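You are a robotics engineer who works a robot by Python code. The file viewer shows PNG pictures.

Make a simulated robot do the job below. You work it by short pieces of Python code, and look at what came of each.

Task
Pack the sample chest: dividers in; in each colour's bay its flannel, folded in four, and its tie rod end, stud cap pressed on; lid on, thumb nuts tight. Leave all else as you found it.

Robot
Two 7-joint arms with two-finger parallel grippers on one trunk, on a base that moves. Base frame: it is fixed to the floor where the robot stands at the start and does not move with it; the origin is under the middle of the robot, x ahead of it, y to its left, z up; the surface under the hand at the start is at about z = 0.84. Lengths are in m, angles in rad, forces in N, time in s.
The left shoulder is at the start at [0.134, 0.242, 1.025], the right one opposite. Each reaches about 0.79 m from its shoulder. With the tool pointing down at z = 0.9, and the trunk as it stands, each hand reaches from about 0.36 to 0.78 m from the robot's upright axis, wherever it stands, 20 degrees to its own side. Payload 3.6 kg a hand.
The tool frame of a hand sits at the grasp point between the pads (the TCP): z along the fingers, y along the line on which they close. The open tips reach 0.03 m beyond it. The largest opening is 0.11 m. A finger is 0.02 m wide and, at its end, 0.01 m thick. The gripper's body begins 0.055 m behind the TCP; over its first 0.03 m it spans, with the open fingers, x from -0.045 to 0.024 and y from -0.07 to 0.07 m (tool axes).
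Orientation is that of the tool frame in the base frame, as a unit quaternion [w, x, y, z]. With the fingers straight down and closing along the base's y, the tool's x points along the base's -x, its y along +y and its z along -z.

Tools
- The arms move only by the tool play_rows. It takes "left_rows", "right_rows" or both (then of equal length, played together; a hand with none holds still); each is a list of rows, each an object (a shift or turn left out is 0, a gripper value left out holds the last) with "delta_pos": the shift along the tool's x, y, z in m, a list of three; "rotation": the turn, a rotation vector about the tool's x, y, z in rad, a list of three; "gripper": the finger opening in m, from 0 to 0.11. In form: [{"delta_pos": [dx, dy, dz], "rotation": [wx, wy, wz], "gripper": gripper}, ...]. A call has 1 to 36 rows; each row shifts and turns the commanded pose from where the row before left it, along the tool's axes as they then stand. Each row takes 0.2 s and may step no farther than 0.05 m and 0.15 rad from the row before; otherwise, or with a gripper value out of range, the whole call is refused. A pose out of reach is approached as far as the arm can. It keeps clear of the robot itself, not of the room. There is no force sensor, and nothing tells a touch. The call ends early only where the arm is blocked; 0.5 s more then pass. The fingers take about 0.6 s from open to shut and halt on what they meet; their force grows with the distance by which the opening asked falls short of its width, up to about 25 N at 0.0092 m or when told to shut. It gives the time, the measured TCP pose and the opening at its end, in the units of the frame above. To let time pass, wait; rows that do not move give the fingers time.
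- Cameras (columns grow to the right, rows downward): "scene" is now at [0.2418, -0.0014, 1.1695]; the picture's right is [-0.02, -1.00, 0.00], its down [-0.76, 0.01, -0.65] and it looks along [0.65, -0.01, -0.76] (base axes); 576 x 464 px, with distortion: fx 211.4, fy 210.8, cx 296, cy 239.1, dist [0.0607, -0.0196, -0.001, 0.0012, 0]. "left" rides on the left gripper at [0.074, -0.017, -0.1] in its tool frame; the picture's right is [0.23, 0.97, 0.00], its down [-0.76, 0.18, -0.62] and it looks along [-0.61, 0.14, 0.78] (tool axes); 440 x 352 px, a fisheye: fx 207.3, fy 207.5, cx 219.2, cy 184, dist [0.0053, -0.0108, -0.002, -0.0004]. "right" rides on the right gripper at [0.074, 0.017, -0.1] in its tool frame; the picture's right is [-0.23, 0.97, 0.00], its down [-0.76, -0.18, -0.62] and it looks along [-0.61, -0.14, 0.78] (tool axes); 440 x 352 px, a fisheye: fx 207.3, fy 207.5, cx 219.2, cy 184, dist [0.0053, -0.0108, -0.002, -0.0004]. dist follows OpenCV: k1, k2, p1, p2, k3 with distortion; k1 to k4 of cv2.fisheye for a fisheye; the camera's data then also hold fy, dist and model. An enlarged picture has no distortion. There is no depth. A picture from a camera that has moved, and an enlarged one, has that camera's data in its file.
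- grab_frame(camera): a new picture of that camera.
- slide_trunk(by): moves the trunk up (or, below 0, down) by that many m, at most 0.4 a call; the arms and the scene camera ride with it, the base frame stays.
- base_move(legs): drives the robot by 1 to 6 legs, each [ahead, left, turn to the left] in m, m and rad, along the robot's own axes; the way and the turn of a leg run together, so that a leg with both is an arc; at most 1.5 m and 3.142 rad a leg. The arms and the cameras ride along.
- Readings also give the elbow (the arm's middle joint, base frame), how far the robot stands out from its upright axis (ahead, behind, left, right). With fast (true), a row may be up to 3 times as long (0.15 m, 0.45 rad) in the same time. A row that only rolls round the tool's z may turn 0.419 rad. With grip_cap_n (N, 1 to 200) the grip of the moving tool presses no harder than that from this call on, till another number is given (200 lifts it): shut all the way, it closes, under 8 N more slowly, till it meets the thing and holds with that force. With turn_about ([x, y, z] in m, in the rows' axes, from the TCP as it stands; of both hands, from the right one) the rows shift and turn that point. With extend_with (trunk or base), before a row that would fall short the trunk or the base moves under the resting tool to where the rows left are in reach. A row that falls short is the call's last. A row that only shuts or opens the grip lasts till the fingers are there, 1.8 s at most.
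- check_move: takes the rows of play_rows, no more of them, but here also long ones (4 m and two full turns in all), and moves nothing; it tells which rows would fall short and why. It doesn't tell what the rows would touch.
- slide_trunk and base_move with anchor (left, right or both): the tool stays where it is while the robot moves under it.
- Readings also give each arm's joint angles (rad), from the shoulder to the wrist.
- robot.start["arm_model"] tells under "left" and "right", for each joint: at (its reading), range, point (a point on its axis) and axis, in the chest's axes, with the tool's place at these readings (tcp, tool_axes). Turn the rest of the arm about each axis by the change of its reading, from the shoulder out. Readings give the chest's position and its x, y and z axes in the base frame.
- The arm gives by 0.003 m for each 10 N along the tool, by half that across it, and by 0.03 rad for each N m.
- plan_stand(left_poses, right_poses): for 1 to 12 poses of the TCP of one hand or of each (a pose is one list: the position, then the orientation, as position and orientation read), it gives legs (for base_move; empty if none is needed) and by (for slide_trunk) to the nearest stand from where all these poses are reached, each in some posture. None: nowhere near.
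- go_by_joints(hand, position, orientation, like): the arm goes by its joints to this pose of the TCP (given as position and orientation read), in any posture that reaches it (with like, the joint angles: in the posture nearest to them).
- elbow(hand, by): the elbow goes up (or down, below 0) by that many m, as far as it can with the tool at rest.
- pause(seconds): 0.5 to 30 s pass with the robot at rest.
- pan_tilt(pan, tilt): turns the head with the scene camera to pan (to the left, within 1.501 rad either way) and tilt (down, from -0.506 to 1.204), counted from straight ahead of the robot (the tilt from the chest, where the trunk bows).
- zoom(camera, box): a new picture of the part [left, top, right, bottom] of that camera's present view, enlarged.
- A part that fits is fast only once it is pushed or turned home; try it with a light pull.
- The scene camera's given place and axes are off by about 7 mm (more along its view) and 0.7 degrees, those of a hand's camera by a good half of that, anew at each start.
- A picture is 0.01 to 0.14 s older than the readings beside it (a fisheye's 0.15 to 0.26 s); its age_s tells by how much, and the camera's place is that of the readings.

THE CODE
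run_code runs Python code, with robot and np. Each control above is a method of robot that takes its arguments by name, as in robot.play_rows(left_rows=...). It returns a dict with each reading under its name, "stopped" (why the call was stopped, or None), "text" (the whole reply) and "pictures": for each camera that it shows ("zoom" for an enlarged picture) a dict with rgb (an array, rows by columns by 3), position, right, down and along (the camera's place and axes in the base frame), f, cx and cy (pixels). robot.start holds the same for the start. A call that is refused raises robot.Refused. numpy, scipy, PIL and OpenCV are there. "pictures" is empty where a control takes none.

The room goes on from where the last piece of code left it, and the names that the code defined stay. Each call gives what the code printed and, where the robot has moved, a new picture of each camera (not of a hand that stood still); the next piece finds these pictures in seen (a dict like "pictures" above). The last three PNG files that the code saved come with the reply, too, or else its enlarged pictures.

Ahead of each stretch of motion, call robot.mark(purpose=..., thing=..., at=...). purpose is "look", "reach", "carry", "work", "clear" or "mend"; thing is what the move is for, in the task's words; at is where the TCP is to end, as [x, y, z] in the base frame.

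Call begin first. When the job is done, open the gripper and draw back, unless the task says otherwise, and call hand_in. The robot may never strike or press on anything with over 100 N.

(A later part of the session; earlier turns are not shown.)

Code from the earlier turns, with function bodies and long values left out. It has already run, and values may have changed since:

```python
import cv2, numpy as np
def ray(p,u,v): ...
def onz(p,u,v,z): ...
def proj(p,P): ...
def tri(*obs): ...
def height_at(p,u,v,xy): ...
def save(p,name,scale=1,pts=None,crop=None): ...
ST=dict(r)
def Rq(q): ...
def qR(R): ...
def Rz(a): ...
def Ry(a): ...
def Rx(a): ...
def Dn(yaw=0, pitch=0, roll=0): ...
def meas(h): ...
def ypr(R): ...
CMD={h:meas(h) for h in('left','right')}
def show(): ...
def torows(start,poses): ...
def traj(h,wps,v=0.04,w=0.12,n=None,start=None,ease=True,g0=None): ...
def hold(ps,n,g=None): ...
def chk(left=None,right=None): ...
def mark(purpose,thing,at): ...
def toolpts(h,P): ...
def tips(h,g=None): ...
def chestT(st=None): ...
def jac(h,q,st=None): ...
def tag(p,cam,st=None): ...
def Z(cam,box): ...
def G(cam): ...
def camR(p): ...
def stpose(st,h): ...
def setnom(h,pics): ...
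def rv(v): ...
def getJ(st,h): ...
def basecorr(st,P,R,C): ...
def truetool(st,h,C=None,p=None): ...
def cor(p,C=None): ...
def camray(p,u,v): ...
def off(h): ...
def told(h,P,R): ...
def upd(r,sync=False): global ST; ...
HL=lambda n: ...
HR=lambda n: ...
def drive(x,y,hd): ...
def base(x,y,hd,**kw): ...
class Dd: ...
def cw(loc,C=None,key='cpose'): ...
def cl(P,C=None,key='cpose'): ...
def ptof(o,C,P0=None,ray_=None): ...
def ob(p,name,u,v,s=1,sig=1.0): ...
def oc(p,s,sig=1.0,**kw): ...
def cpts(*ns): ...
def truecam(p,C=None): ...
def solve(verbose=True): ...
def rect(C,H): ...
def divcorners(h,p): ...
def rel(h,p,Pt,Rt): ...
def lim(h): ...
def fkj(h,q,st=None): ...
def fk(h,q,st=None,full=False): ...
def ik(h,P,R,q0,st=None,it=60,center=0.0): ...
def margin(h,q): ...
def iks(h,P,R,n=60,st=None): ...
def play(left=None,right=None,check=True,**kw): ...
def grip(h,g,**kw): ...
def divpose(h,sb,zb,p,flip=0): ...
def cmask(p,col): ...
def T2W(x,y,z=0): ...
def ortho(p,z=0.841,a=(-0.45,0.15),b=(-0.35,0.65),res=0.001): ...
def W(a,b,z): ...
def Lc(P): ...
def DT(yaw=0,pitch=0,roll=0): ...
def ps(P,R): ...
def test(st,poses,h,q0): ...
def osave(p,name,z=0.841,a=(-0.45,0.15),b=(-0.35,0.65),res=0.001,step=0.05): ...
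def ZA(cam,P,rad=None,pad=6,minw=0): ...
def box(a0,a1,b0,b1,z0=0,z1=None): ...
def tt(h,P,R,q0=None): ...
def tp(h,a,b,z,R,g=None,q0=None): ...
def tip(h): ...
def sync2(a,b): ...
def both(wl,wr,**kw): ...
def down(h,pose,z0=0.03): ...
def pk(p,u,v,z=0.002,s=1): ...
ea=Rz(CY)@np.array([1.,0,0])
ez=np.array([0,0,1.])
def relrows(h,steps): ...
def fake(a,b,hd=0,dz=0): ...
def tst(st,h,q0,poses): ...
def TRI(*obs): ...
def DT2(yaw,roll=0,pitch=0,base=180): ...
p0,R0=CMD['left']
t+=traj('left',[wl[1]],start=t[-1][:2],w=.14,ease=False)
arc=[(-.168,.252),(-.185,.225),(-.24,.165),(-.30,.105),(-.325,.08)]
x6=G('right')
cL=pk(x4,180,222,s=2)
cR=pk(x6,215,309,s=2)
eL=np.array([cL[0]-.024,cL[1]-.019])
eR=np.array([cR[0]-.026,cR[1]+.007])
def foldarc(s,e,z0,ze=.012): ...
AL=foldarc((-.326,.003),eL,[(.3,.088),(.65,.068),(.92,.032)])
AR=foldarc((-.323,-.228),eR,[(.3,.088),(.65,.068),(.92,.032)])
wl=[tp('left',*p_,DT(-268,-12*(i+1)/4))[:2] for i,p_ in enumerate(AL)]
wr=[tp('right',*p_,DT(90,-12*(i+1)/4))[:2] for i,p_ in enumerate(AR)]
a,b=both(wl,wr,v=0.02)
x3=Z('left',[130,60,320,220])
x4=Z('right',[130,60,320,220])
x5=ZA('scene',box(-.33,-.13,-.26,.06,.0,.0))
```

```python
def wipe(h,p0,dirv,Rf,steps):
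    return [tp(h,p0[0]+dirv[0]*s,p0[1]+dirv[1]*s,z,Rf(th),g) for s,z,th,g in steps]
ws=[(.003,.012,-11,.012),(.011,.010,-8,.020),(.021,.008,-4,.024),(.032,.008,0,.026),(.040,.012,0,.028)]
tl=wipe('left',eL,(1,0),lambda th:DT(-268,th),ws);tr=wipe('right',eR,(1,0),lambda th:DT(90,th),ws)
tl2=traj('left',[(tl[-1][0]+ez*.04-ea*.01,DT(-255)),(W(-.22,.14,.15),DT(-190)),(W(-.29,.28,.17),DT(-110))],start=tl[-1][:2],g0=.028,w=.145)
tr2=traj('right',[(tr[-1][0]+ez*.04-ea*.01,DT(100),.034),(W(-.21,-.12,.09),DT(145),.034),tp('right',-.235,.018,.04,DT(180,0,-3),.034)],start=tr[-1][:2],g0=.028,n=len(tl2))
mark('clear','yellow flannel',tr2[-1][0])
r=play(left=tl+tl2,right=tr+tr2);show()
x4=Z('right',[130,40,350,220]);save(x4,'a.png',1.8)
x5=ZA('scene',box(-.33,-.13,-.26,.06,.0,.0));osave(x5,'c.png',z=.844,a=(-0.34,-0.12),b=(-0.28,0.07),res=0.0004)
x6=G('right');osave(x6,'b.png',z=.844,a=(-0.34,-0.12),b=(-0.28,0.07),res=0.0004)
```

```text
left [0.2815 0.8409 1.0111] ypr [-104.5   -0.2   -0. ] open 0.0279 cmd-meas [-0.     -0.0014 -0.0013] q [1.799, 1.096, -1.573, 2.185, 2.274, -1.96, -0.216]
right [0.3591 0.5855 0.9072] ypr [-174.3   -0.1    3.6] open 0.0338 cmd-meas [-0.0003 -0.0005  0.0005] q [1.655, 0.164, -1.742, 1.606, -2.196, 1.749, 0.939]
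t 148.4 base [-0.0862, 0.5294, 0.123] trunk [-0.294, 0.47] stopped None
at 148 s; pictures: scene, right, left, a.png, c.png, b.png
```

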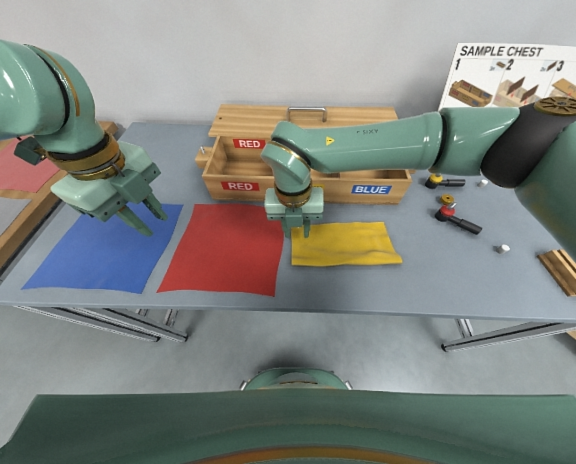

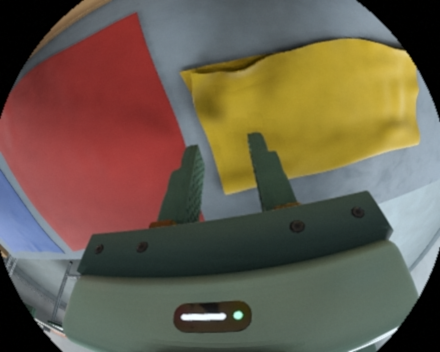

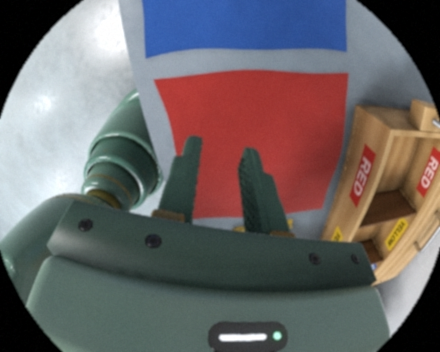

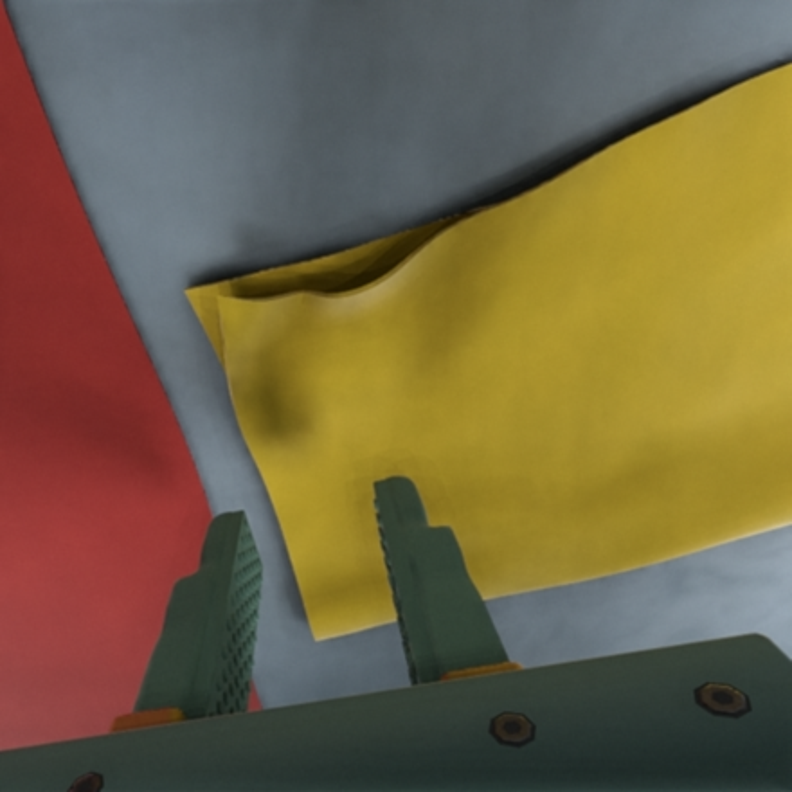

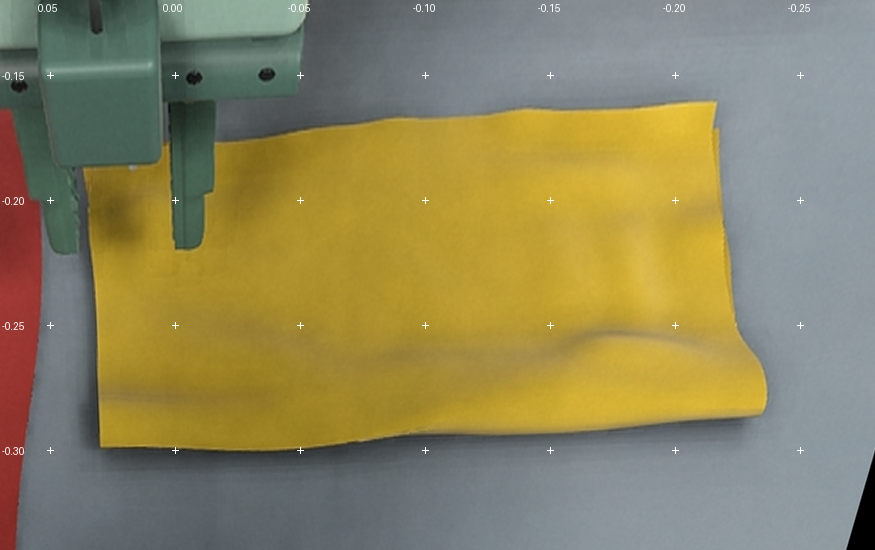

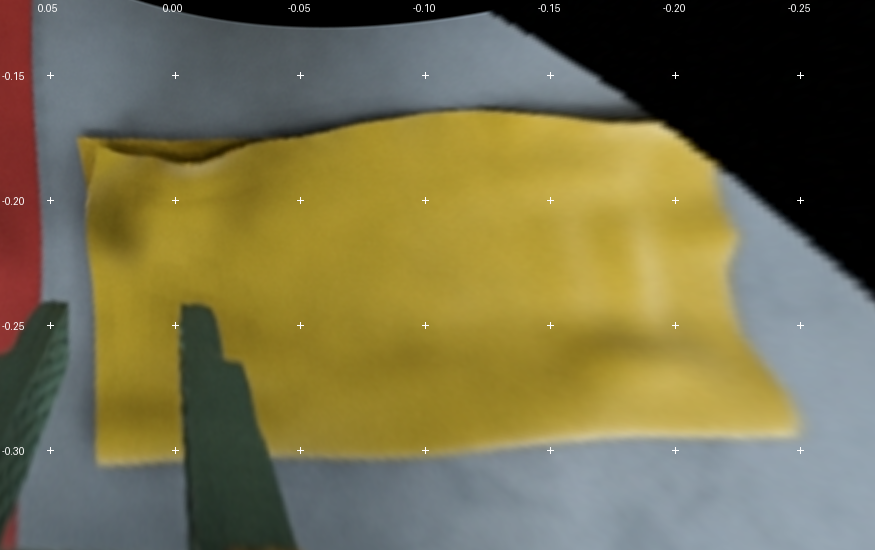

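```python
g2=tp('right',-.238,.020,0.0,DT(180,0,-3),0.034)
mark('reach','yellow flannel',g2[0])
r=play(right=down('right',g2,0.04))
mark('work','yellow flannel',g2[0])
r=play(right=[(g2[0],g2[1],g) for g in(.016,0,0)],check=False);show();print(tip('right'))
x5=ZA('scene',box(-.33,-.13,-.26,.06,.0,.0));osave(x5,'a.png',z=.844,a=(-0.34,-0.12),b=(-0.28,0.07),res=0.0005)
assert ST['right_opening']>0.004
arc=[(-.238,.012,.028,0),(-.236,-.024,.075,8),(-.232,-.08,.096,18),(-.229,-.132,.074,30),(-.227,-.162,.042,41),(-.227,-.173,.022,46)]
wr=[tp('right',a_,b_,z_,DT(180,0,th))[:2] for a_,b_,z_,th in arc]
mark('work','yellow flannel',wr[-1][0])
r=play(right=traj('right',wr,v=0.022,w=.1));show();print(tip('right'))
x4=Z('right',[110,40,330,220]);save(x4,'b.png',1.8)
x5=ZA('scene',box(-.32,-.14,-.24,-.04,.0,.04));save(x5,'c.png',1.5)
```

```text
left [0.2812 0.8405 1.0113] ypr [-104.7   -0.2   -0. ] open 0.0279 cmd-meas [ 0.0003 -0.001  -0.0015] q [1.799, 1.094, -1.574, 2.183, 2.274, -1.96, -0.218]
right [0.3558 0.5874 0.8699] ypr [-174.2   -0.5    3.5] open 0.0034 cmd-meas [-0.0003 -0.0006 -0.002 ] q [1.583, 0.147, -1.775, 1.573, -2.243, 1.688, 0.97]
t 150.6 base [-0.0862, 0.5294, 0.123] trunk [-0.294, 0.47] stopped None
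[-0.2368  0.0208  0.002 ]
Traceback (most recent call last):
  File "code80", line 8, in <module>
    assert ST['right_opening']>0.004
           ^^^^^^^^^^^^^^^^^^^^^^^^^
AssertionError
at 151 s; pictures: scene, right, a.png
```

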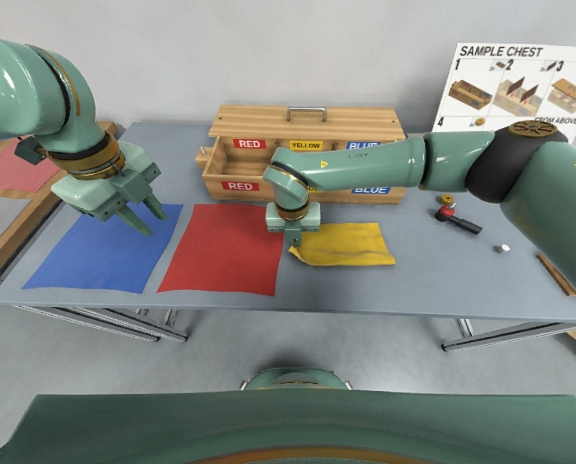

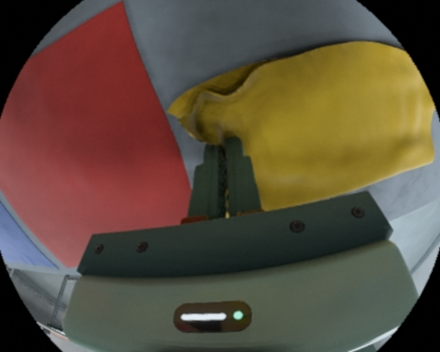

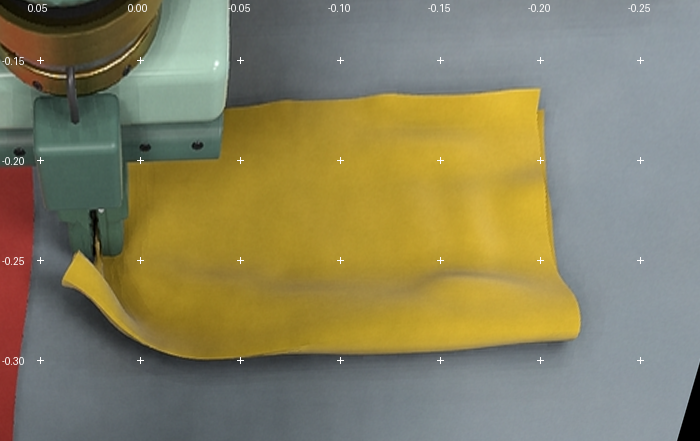

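```python
x4=Z('right',[160,70,270,170]);save(x4,'a.png',2.2)
x5=Z('scene',[275,222,335,275]);save(x5,'b.png',1.8)
```

```text
at 151 s; pictures: a.png, b.png
```

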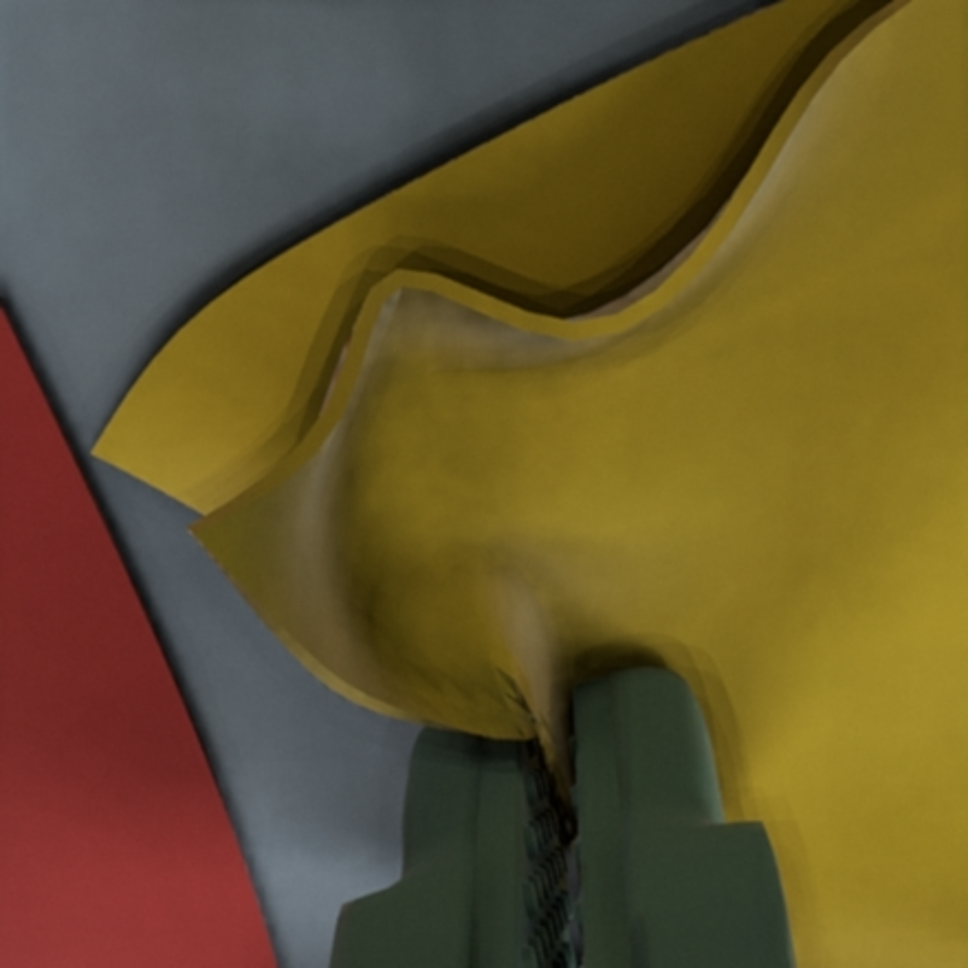

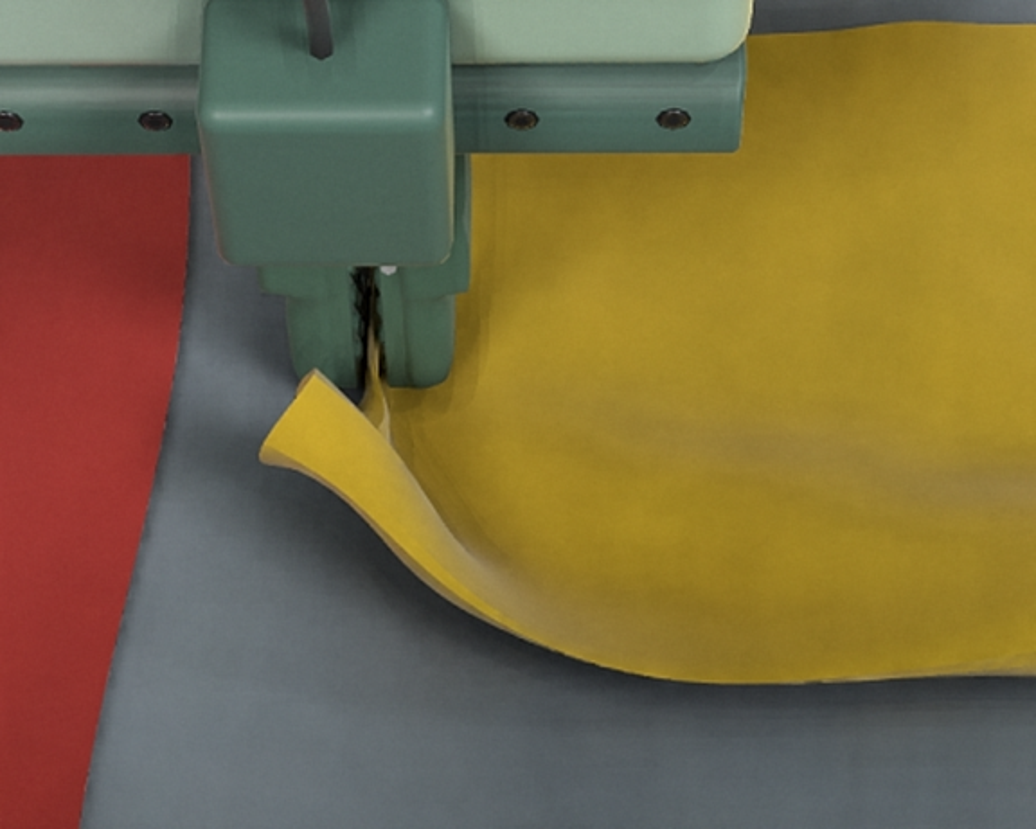

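```python
arc=[(-.238,.012,.028,0),(-.236,-.024,.075,8),(-.232,-.08,.096,18),(-.229,-.130,.074,30),(-.227,-.159,.042,41),(-.227,-.170,.022,46)]
wr=[tp('right',a_,b_,z_,DT(180,0,th))[:2] for a_,b_,z_,th in arc]
mark('work','yellow flannel',wr[-1][0])
r=play(right=traj('right',wr[:2],v=0.02,w=.1));show();print(tip('right'))
x4=Z('right',[110,40,330,220]);save(x4,'b.png',1.8)
x5=ZA('scene',box(-.32,-.14,-.24,.06,.0,.04));save(x5,'c.png',1.5)
```

```text
left [0.2816 0.8408 1.0111] ypr [-104.7   -0.2   -0. ] open 0.0279 cmd-meas [-0.0001 -0.0013 -0.0013] q [1.799, 1.094, -1.573, 2.183, 2.276, -1.96, -0.218]
right [0.3622 0.5383 0.942 ] ypr [-174.4   -0.3   -7.4] open 0.0034 cmd-meas [-0.0003 -0.0005  0.0002] q [1.642, 0.442, -1.625, 1.841, -2.145, 1.648, 0.932]
t 152.3 base [-0.0862, 0.5294, 0.123] trunk [-0.294, 0.47] stopped None
[-0.2347 -0.0233  0.0747]
at 152 s; pictures: scene, right, b.png, c.png
```

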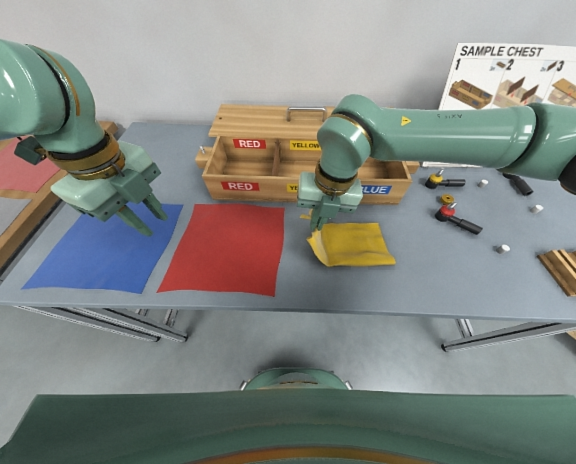

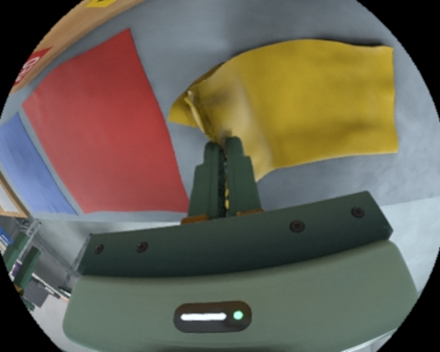

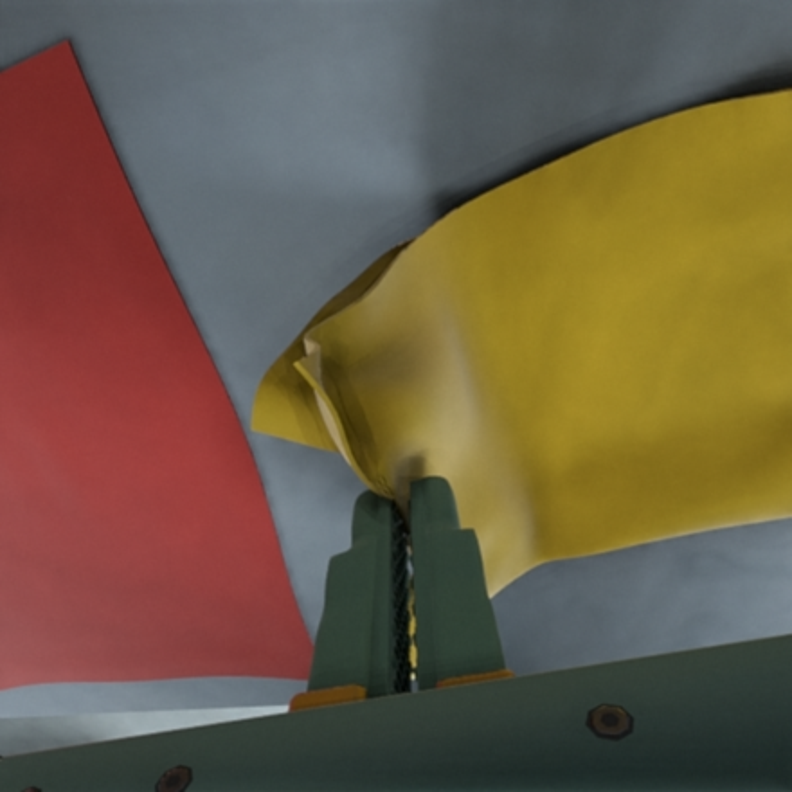

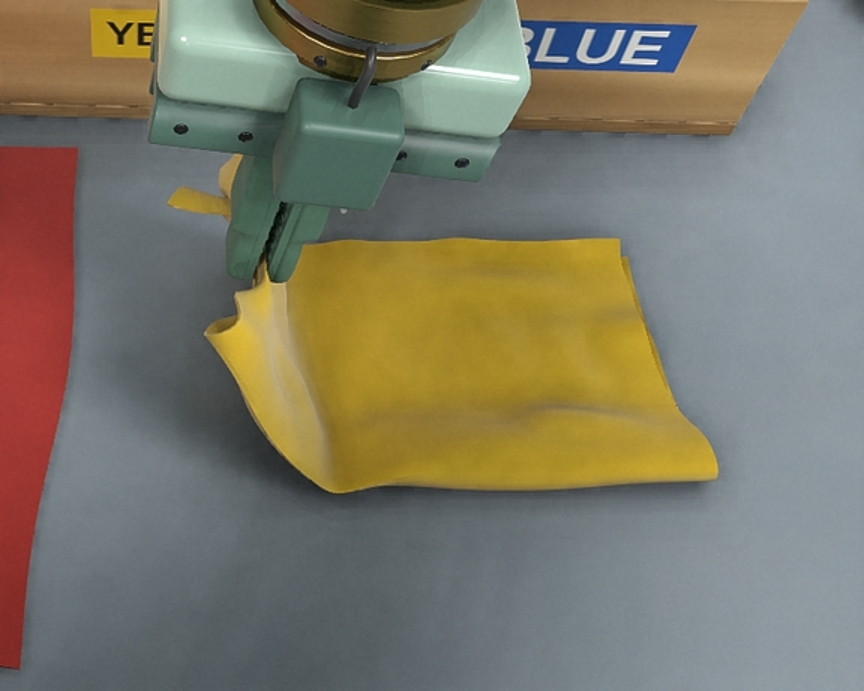

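```python
r=play(right=traj('right',wr[2:],v=0.022,w=.1));show();print(tip('right'))
x4=Z('right',[110,40,330,220]);save(x4,'b.png',1.8)
x5=ZA('scene',box(-.32,-.14,-.24,-.04,.0,.04));save(x5,'c.png',1.5)
```

```text
left [0.2816 0.8406 1.0113] ypr [-104.7   -0.2   -0. ] open 0.0279 cmd-meas [-0.0001 -0.0011 -0.0015] q [1.799, 1.094, -1.573, 2.183, 2.276, -1.96, -0.218]
right [0.3868 0.3772 0.88  ] ypr [-174.3    0.2  -45.6] open 0.0034 cmd-meas [-0.0015  0.0007  0.0004] q [1.108, 1.087, -1.311, 1.796, -1.452, 1.061, 0.108]
t 154.8 base [-0.0862, 0.5294, 0.123] trunk [-0.294, 0.47] stopped None
[-0.2243 -0.1707  0.0214]
at 155 s; pictures: scene, right, b.png, c.png
```

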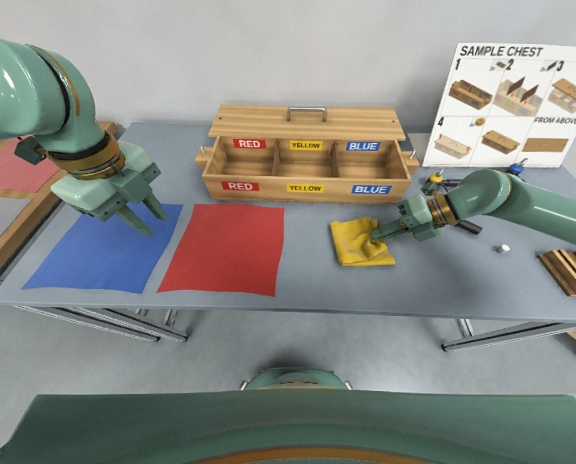

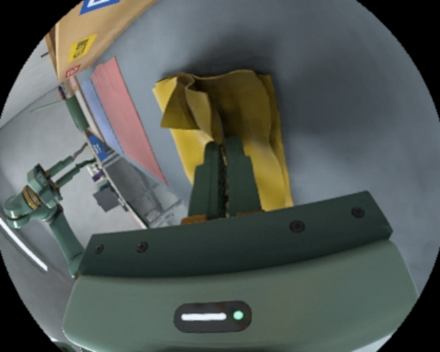

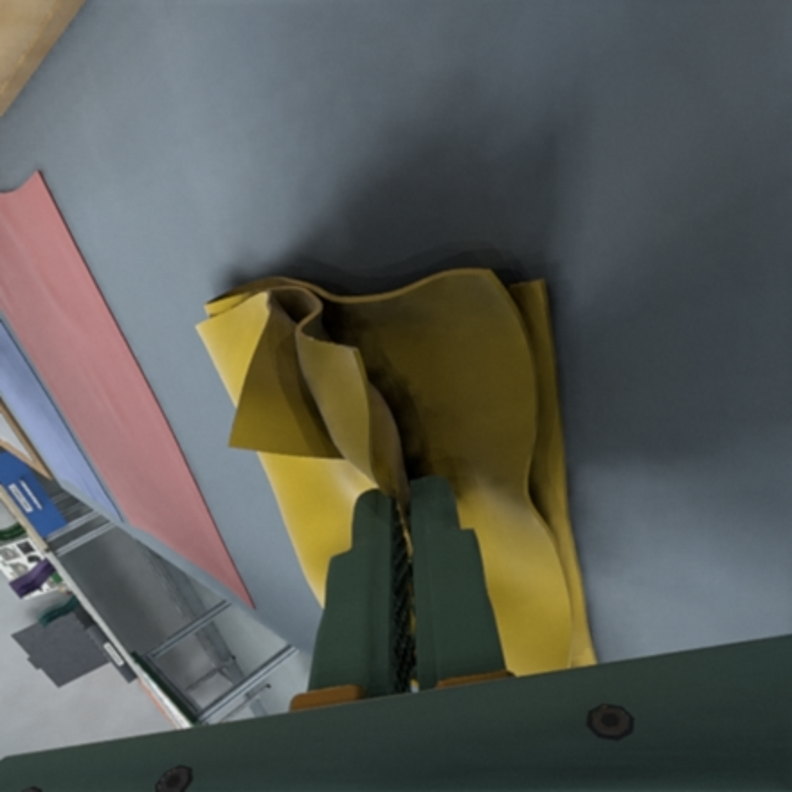

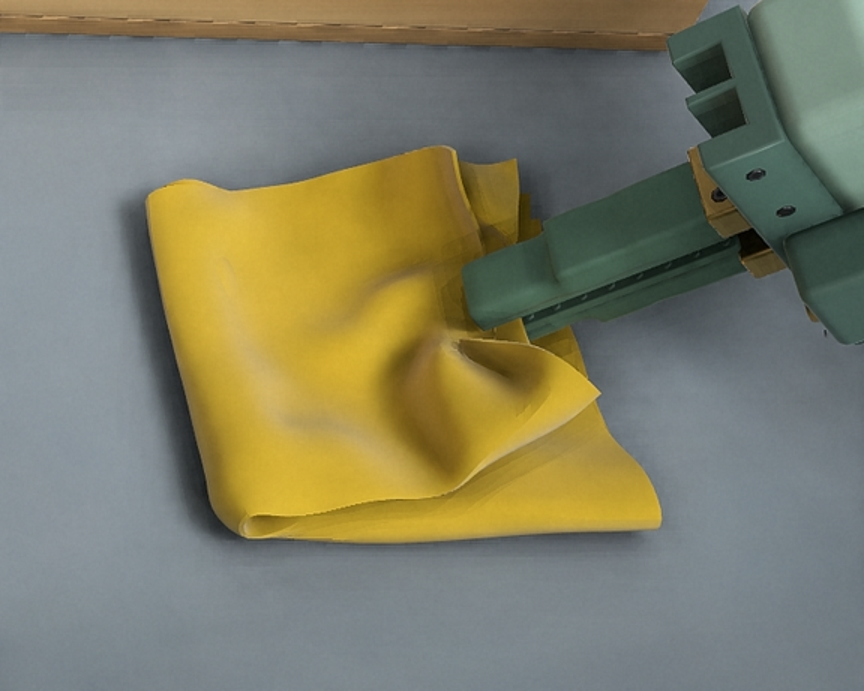

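```python
steps=[(-.173,.021,43,.012),(-.180,.018,35,.018),(-.189,.014,27,.022),(-.199,.012,19,.025),(-.210,.011,11,.027),(-.221,.011,5,.028),(-.226,.024,2,.03)]
t=[tp('right',-.227,b_,z_,DT(180,0,th),g) for b_,z_,th,g in steps]
t2=traj('right',[tp('right',-.227,-.205,.058,DT(180),0.05),tp('right',-.228,-.145,.06,DT(180),0.066)],start=t[-1][:2],g0=0.03,v=0.035)
mark('clear','yellow flannel',t2[-1][0])
r=play(right=t+t2);show();print(tip('right'))
x4=Z('right',[130,40,330,220]);save(x4,'a.png',2)
x5=ZA('scene',box(-.32,-.14,-.24,-.04,.0,.04));save(x5,'b.png',1.5);osave(x5,'c.png',z=.846,a=(-0.32,-0.12),b=(-0.26,-0.04),res=0.0003,step=.02)
```

```text
left [0.2816 0.8405 1.0113] ypr [-104.7   -0.2   -0. ] open 0.0279 cmd-meas [-0.0001 -0.001  -0.0015] q [1.803, 1.094, -1.573, 2.183, 2.278, -1.962, -0.216]
right [0.3817 0.4225 0.9272] ypr [-174.4    0.1    0.7] open 0.066 cmd-meas [-0.0008  0.      0.0005] q [1.628, 0.703, -1.644, 1.932, -2.248, 1.787, 0.705]
t 157.5 base [-0.0862, 0.5294, 0.123] trunk [-0.294, 0.47] stopped None
[-0.2261 -0.145   0.0594]
at 157 s; pictures: scene, right, a.png, b.png, c.png
```

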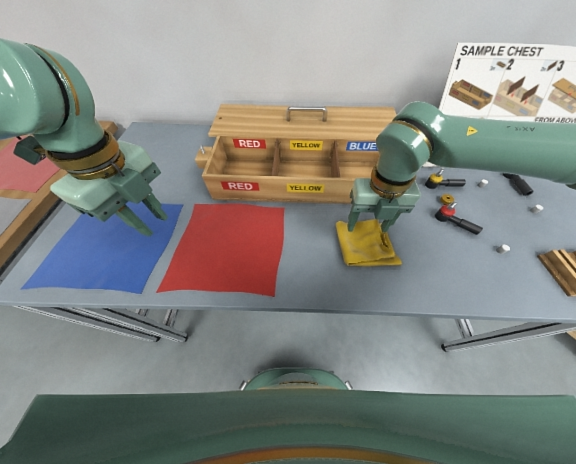

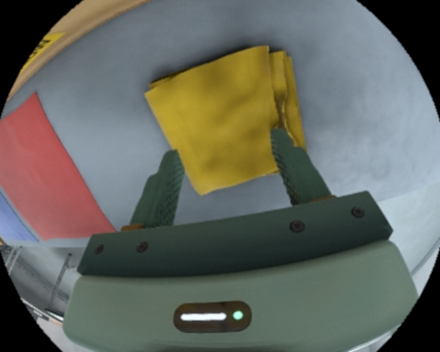

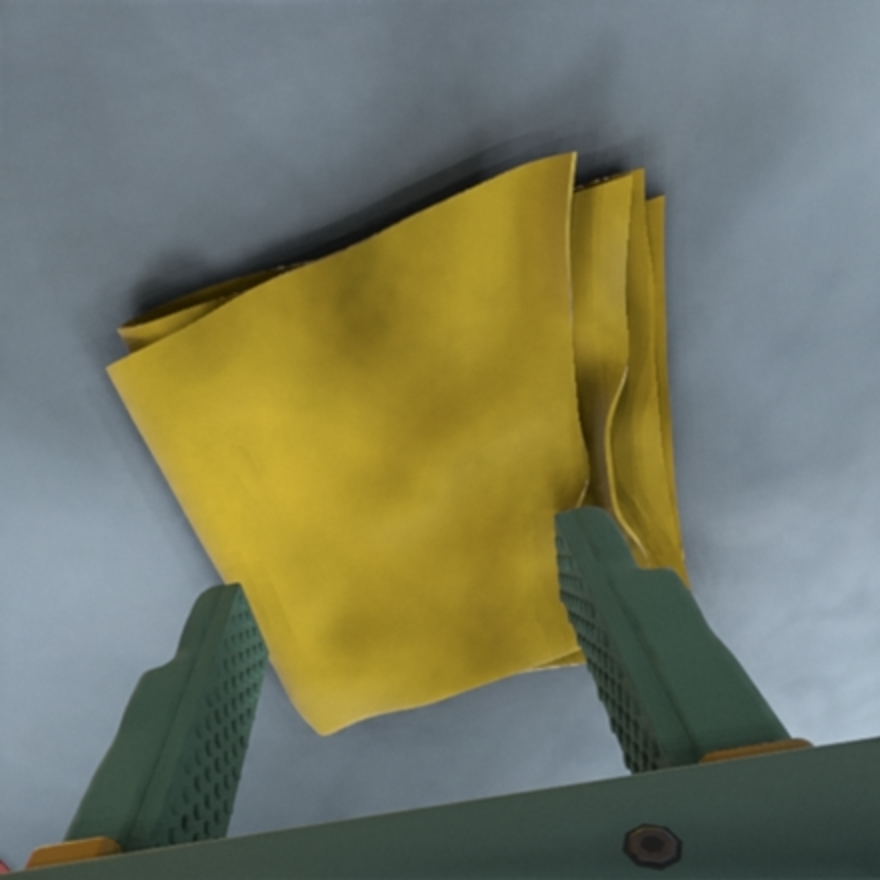

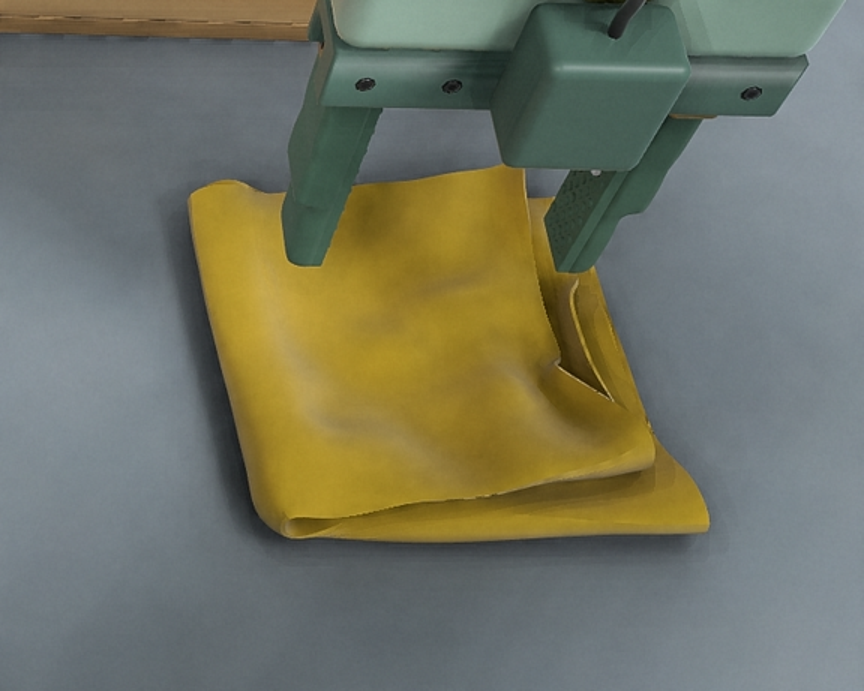

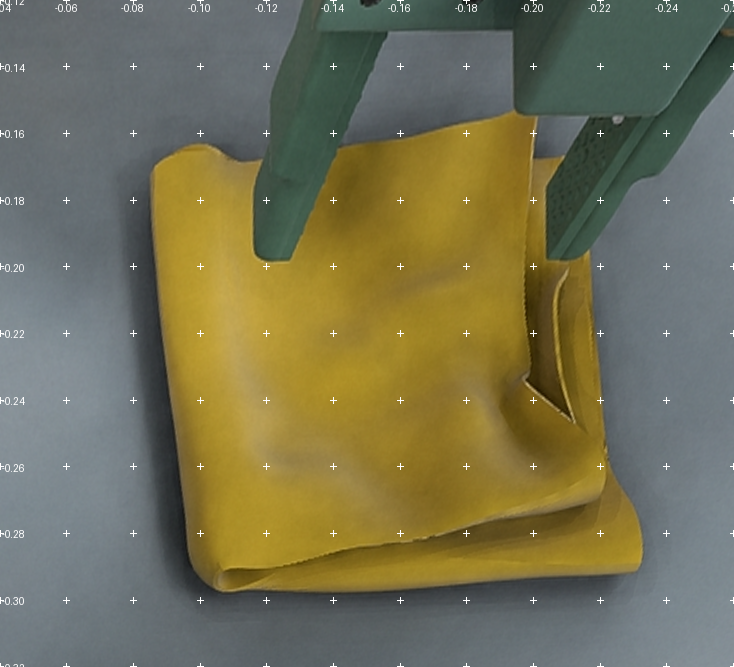

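```python
g3=tp('right',-.231,-.149,0.001,DT(184),0.062)
mark('reach','yellow flannel',g3[0])
r=play(right=[(g3[0]+ez*z,g3[1],0.062) for z in(.04,.02,.008,.002,0)]);print(tip('right'))
mark('work','yellow flannel',g3[0])
r=play(right=[(g3[0],g3[1],g) for g in(.046,.03,.014,0,0)],check=False);show();print(tip('right'))
x4=Z('right',[130,40,330,220]);save(x4,'a.png',2)
x5=ZA('scene',box(-.32,-.14,-.24,-.04,.0,.04));save(x5,'b.png',1.5)
```

```text
[-0.2285 -0.1489  0.0037]
left [0.2811 0.8407 1.0114] ypr [-104.7   -0.2   -0. ] open 0.0279 cmd-meas [ 0.0004 -0.0012 -0.0016] q [1.803, 1.094, -1.573, 2.183, 2.278, -1.962, -0.216]
right [0.379  0.4187 0.8716] ypr [-170.2   -0.3    0.3] open 0.0077 cmd-meas [-0.001  -0.0003 -0.0027] q [1.517, 0.705, -1.686, 1.901, -2.314, 1.665, 0.679]
t 165.8 base [-0.0862, 0.5294, 0.123] trunk [-0.294, 0.47] stopped None
[-0.2286 -0.1485  0.0037]
at 166 s; pictures: scene, right, a.png, b.png
```

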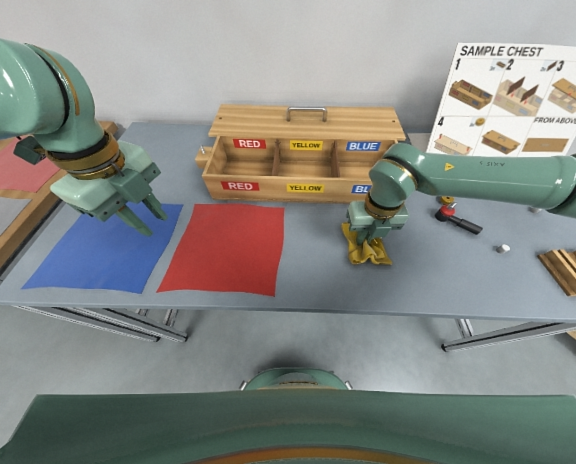

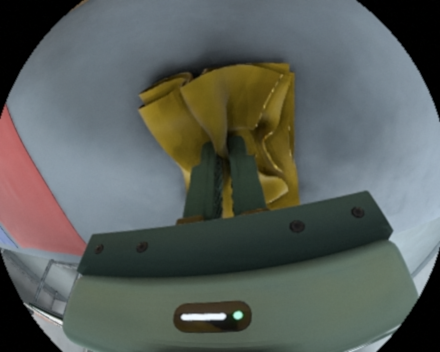

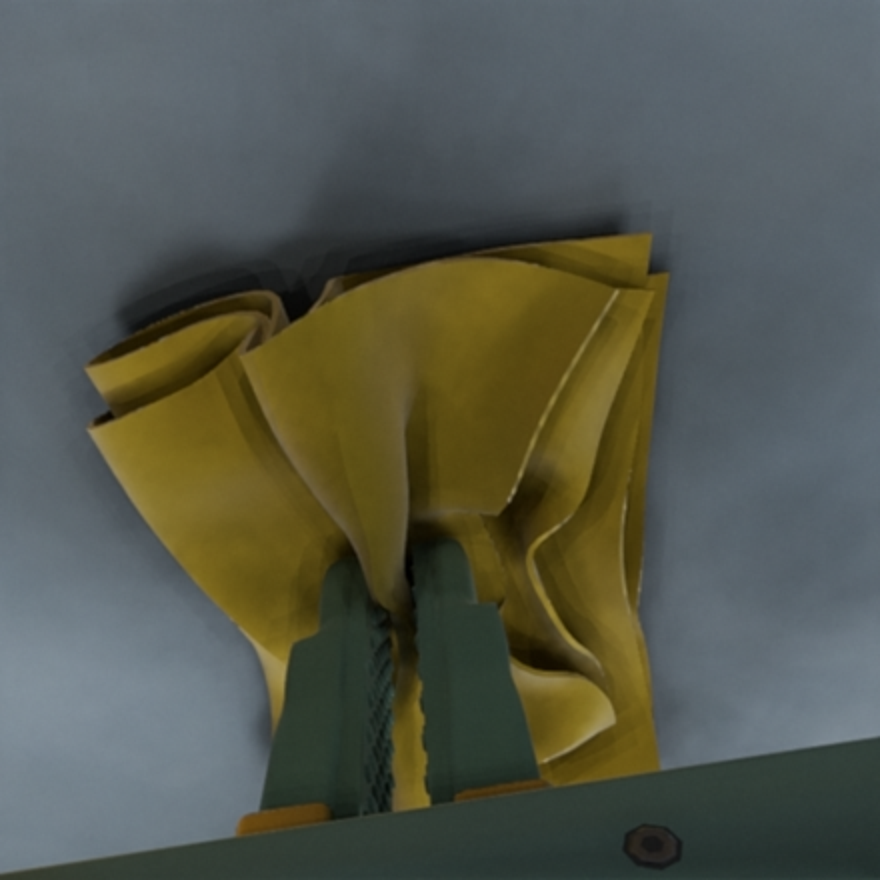

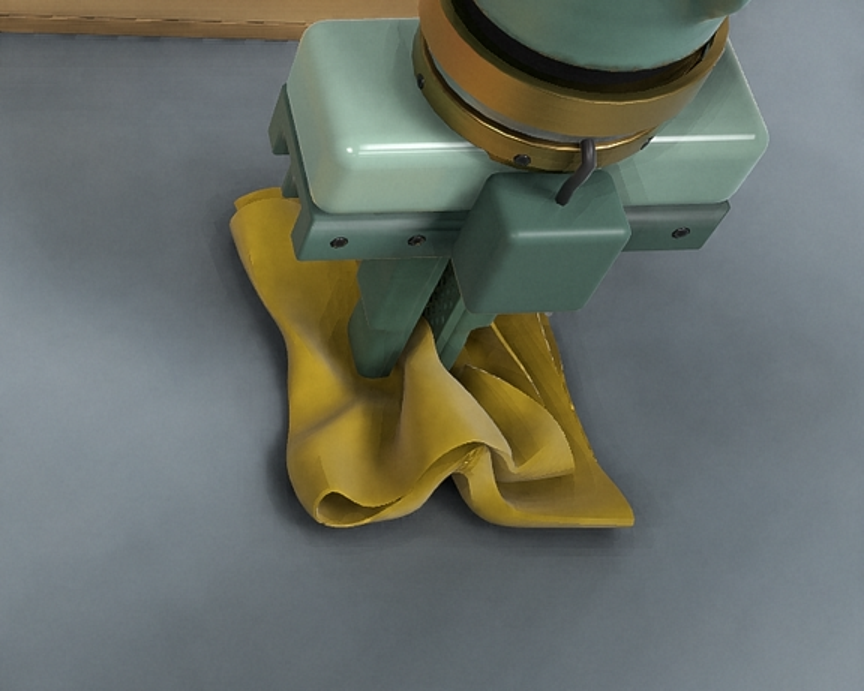

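```python
mark('carry','yellow flannel',g3[0]+ez*.06)
r=play(right=[(g3[0]+ez*z,g3[1],None) for z in(.008,.022,.038,.052,.06)]);show();print(tip('right'))
x4=Z('right',[130,40,330,220]);save(x4,'a.png',2)
x5=ZA('scene',box(-.32,-.14,-.24,-.04,.0,.06));save(x5,'b.png',2)
```

```text
left [0.2816 0.8407 1.0113] ypr [-104.7   -0.2   -0. ] open 0.0279 cmd-meas [-0.0001 -0.0012 -0.0015] q [1.803, 1.094, -1.573, 2.183, 2.278, -1.962, -0.216]
right [0.3789 0.4182 0.9287] ypr [-170.4   -0.2    0.2] open 0.0062 cmd-meas [-0.0009  0.0002  0.0002] q [1.632, 0.726, -1.646, 1.958, -2.243, 1.777, 0.644]
t 167.3 base [-0.0862, 0.5294, 0.123] trunk [-0.294, 0.47] stopped None
[-0.2291 -0.1488  0.0609]
at 167 s; pictures: scene, right, a.png, b.png
```

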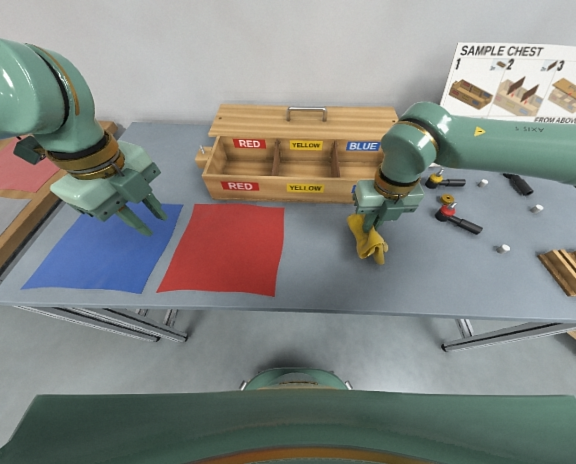

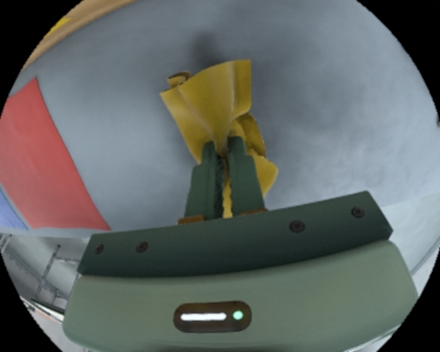

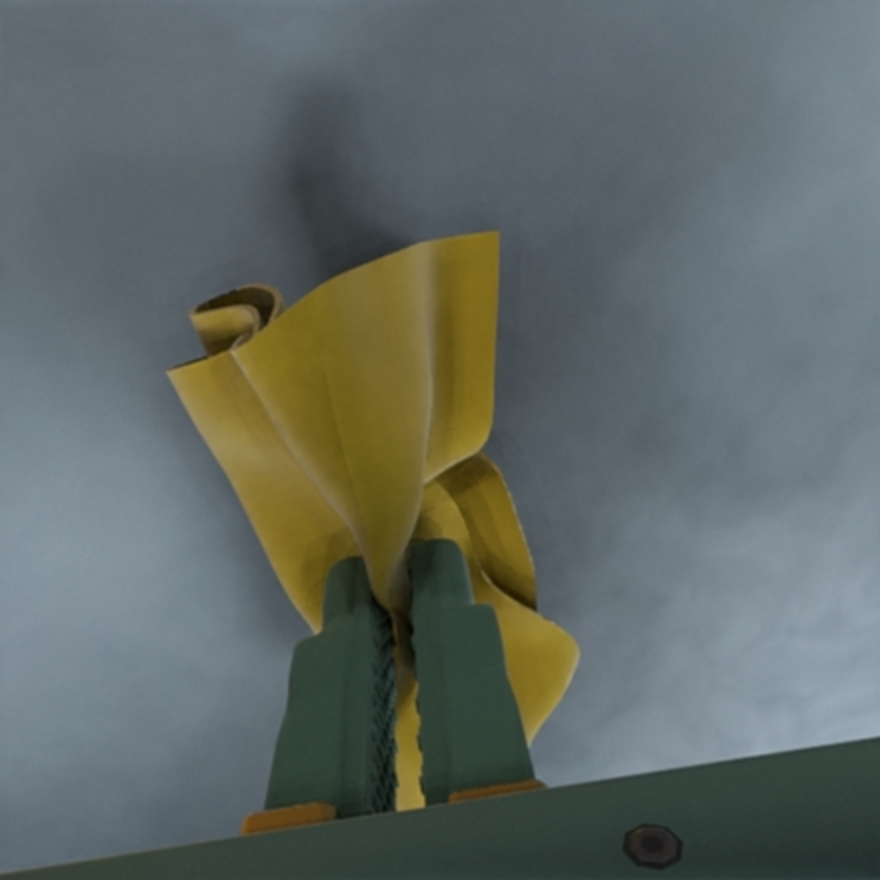

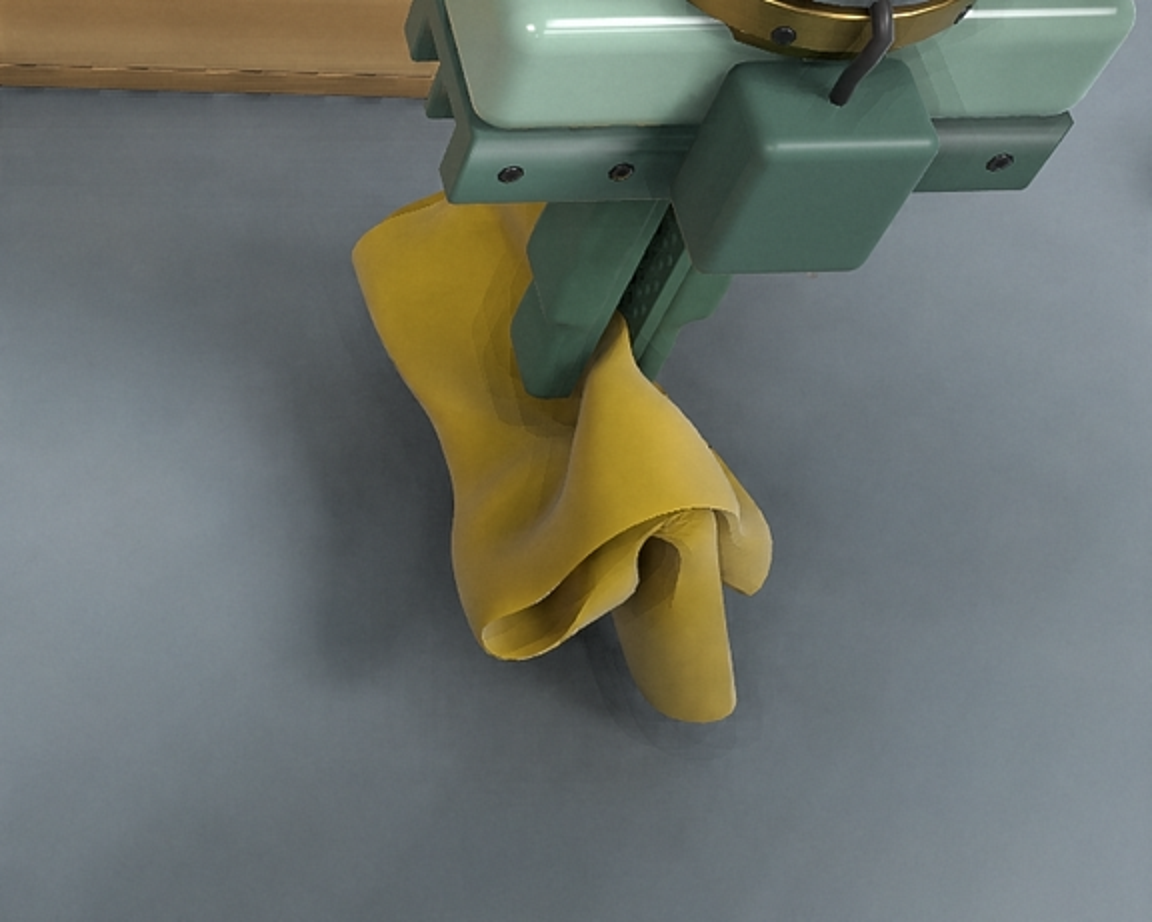

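```python
wr=[tp('right',-.215,-.165,.12,DT(183))[:2],tp('right',-.17,-.20,.175,DT(181.7))[:2]]
mark('carry','yellow flannel',wr[-1][0])
r=play(right=traj('right',wr,v=0.028));show();print(tip('right'))
x4=Z('right',[130,40,330,220]);save(x4,'a.png',2)
x5=ZA('scene',box(-.25,-.09,-.26,-.14,.10,.18));save(x5,'b.png',2)
```

```text
left [0.2816 0.8407 1.0112] ypr [-104.7   -0.2   -0. ] open 0.0279 cmd-meas [-0.0001 -0.0012 -0.0014] q [1.803, 1.094, -1.573, 2.185, 2.278, -1.962, -0.216]
right [0.4463 0.373  1.0429] ypr [-172.5    0.1    0.3] open 0.0062 cmd-meas [-0.0016  0.0004 -0.0004] q [1.895, 0.763, -1.628, 1.712, -2.093, 1.977, 0.291]
t 169.2 base [-0.0862, 0.5294, 0.123] trunk [-0.294, 0.47] stopped None
[-0.167  -0.2     0.1754]
at 169 s; pictures: scene, right, a.png, b.png
```

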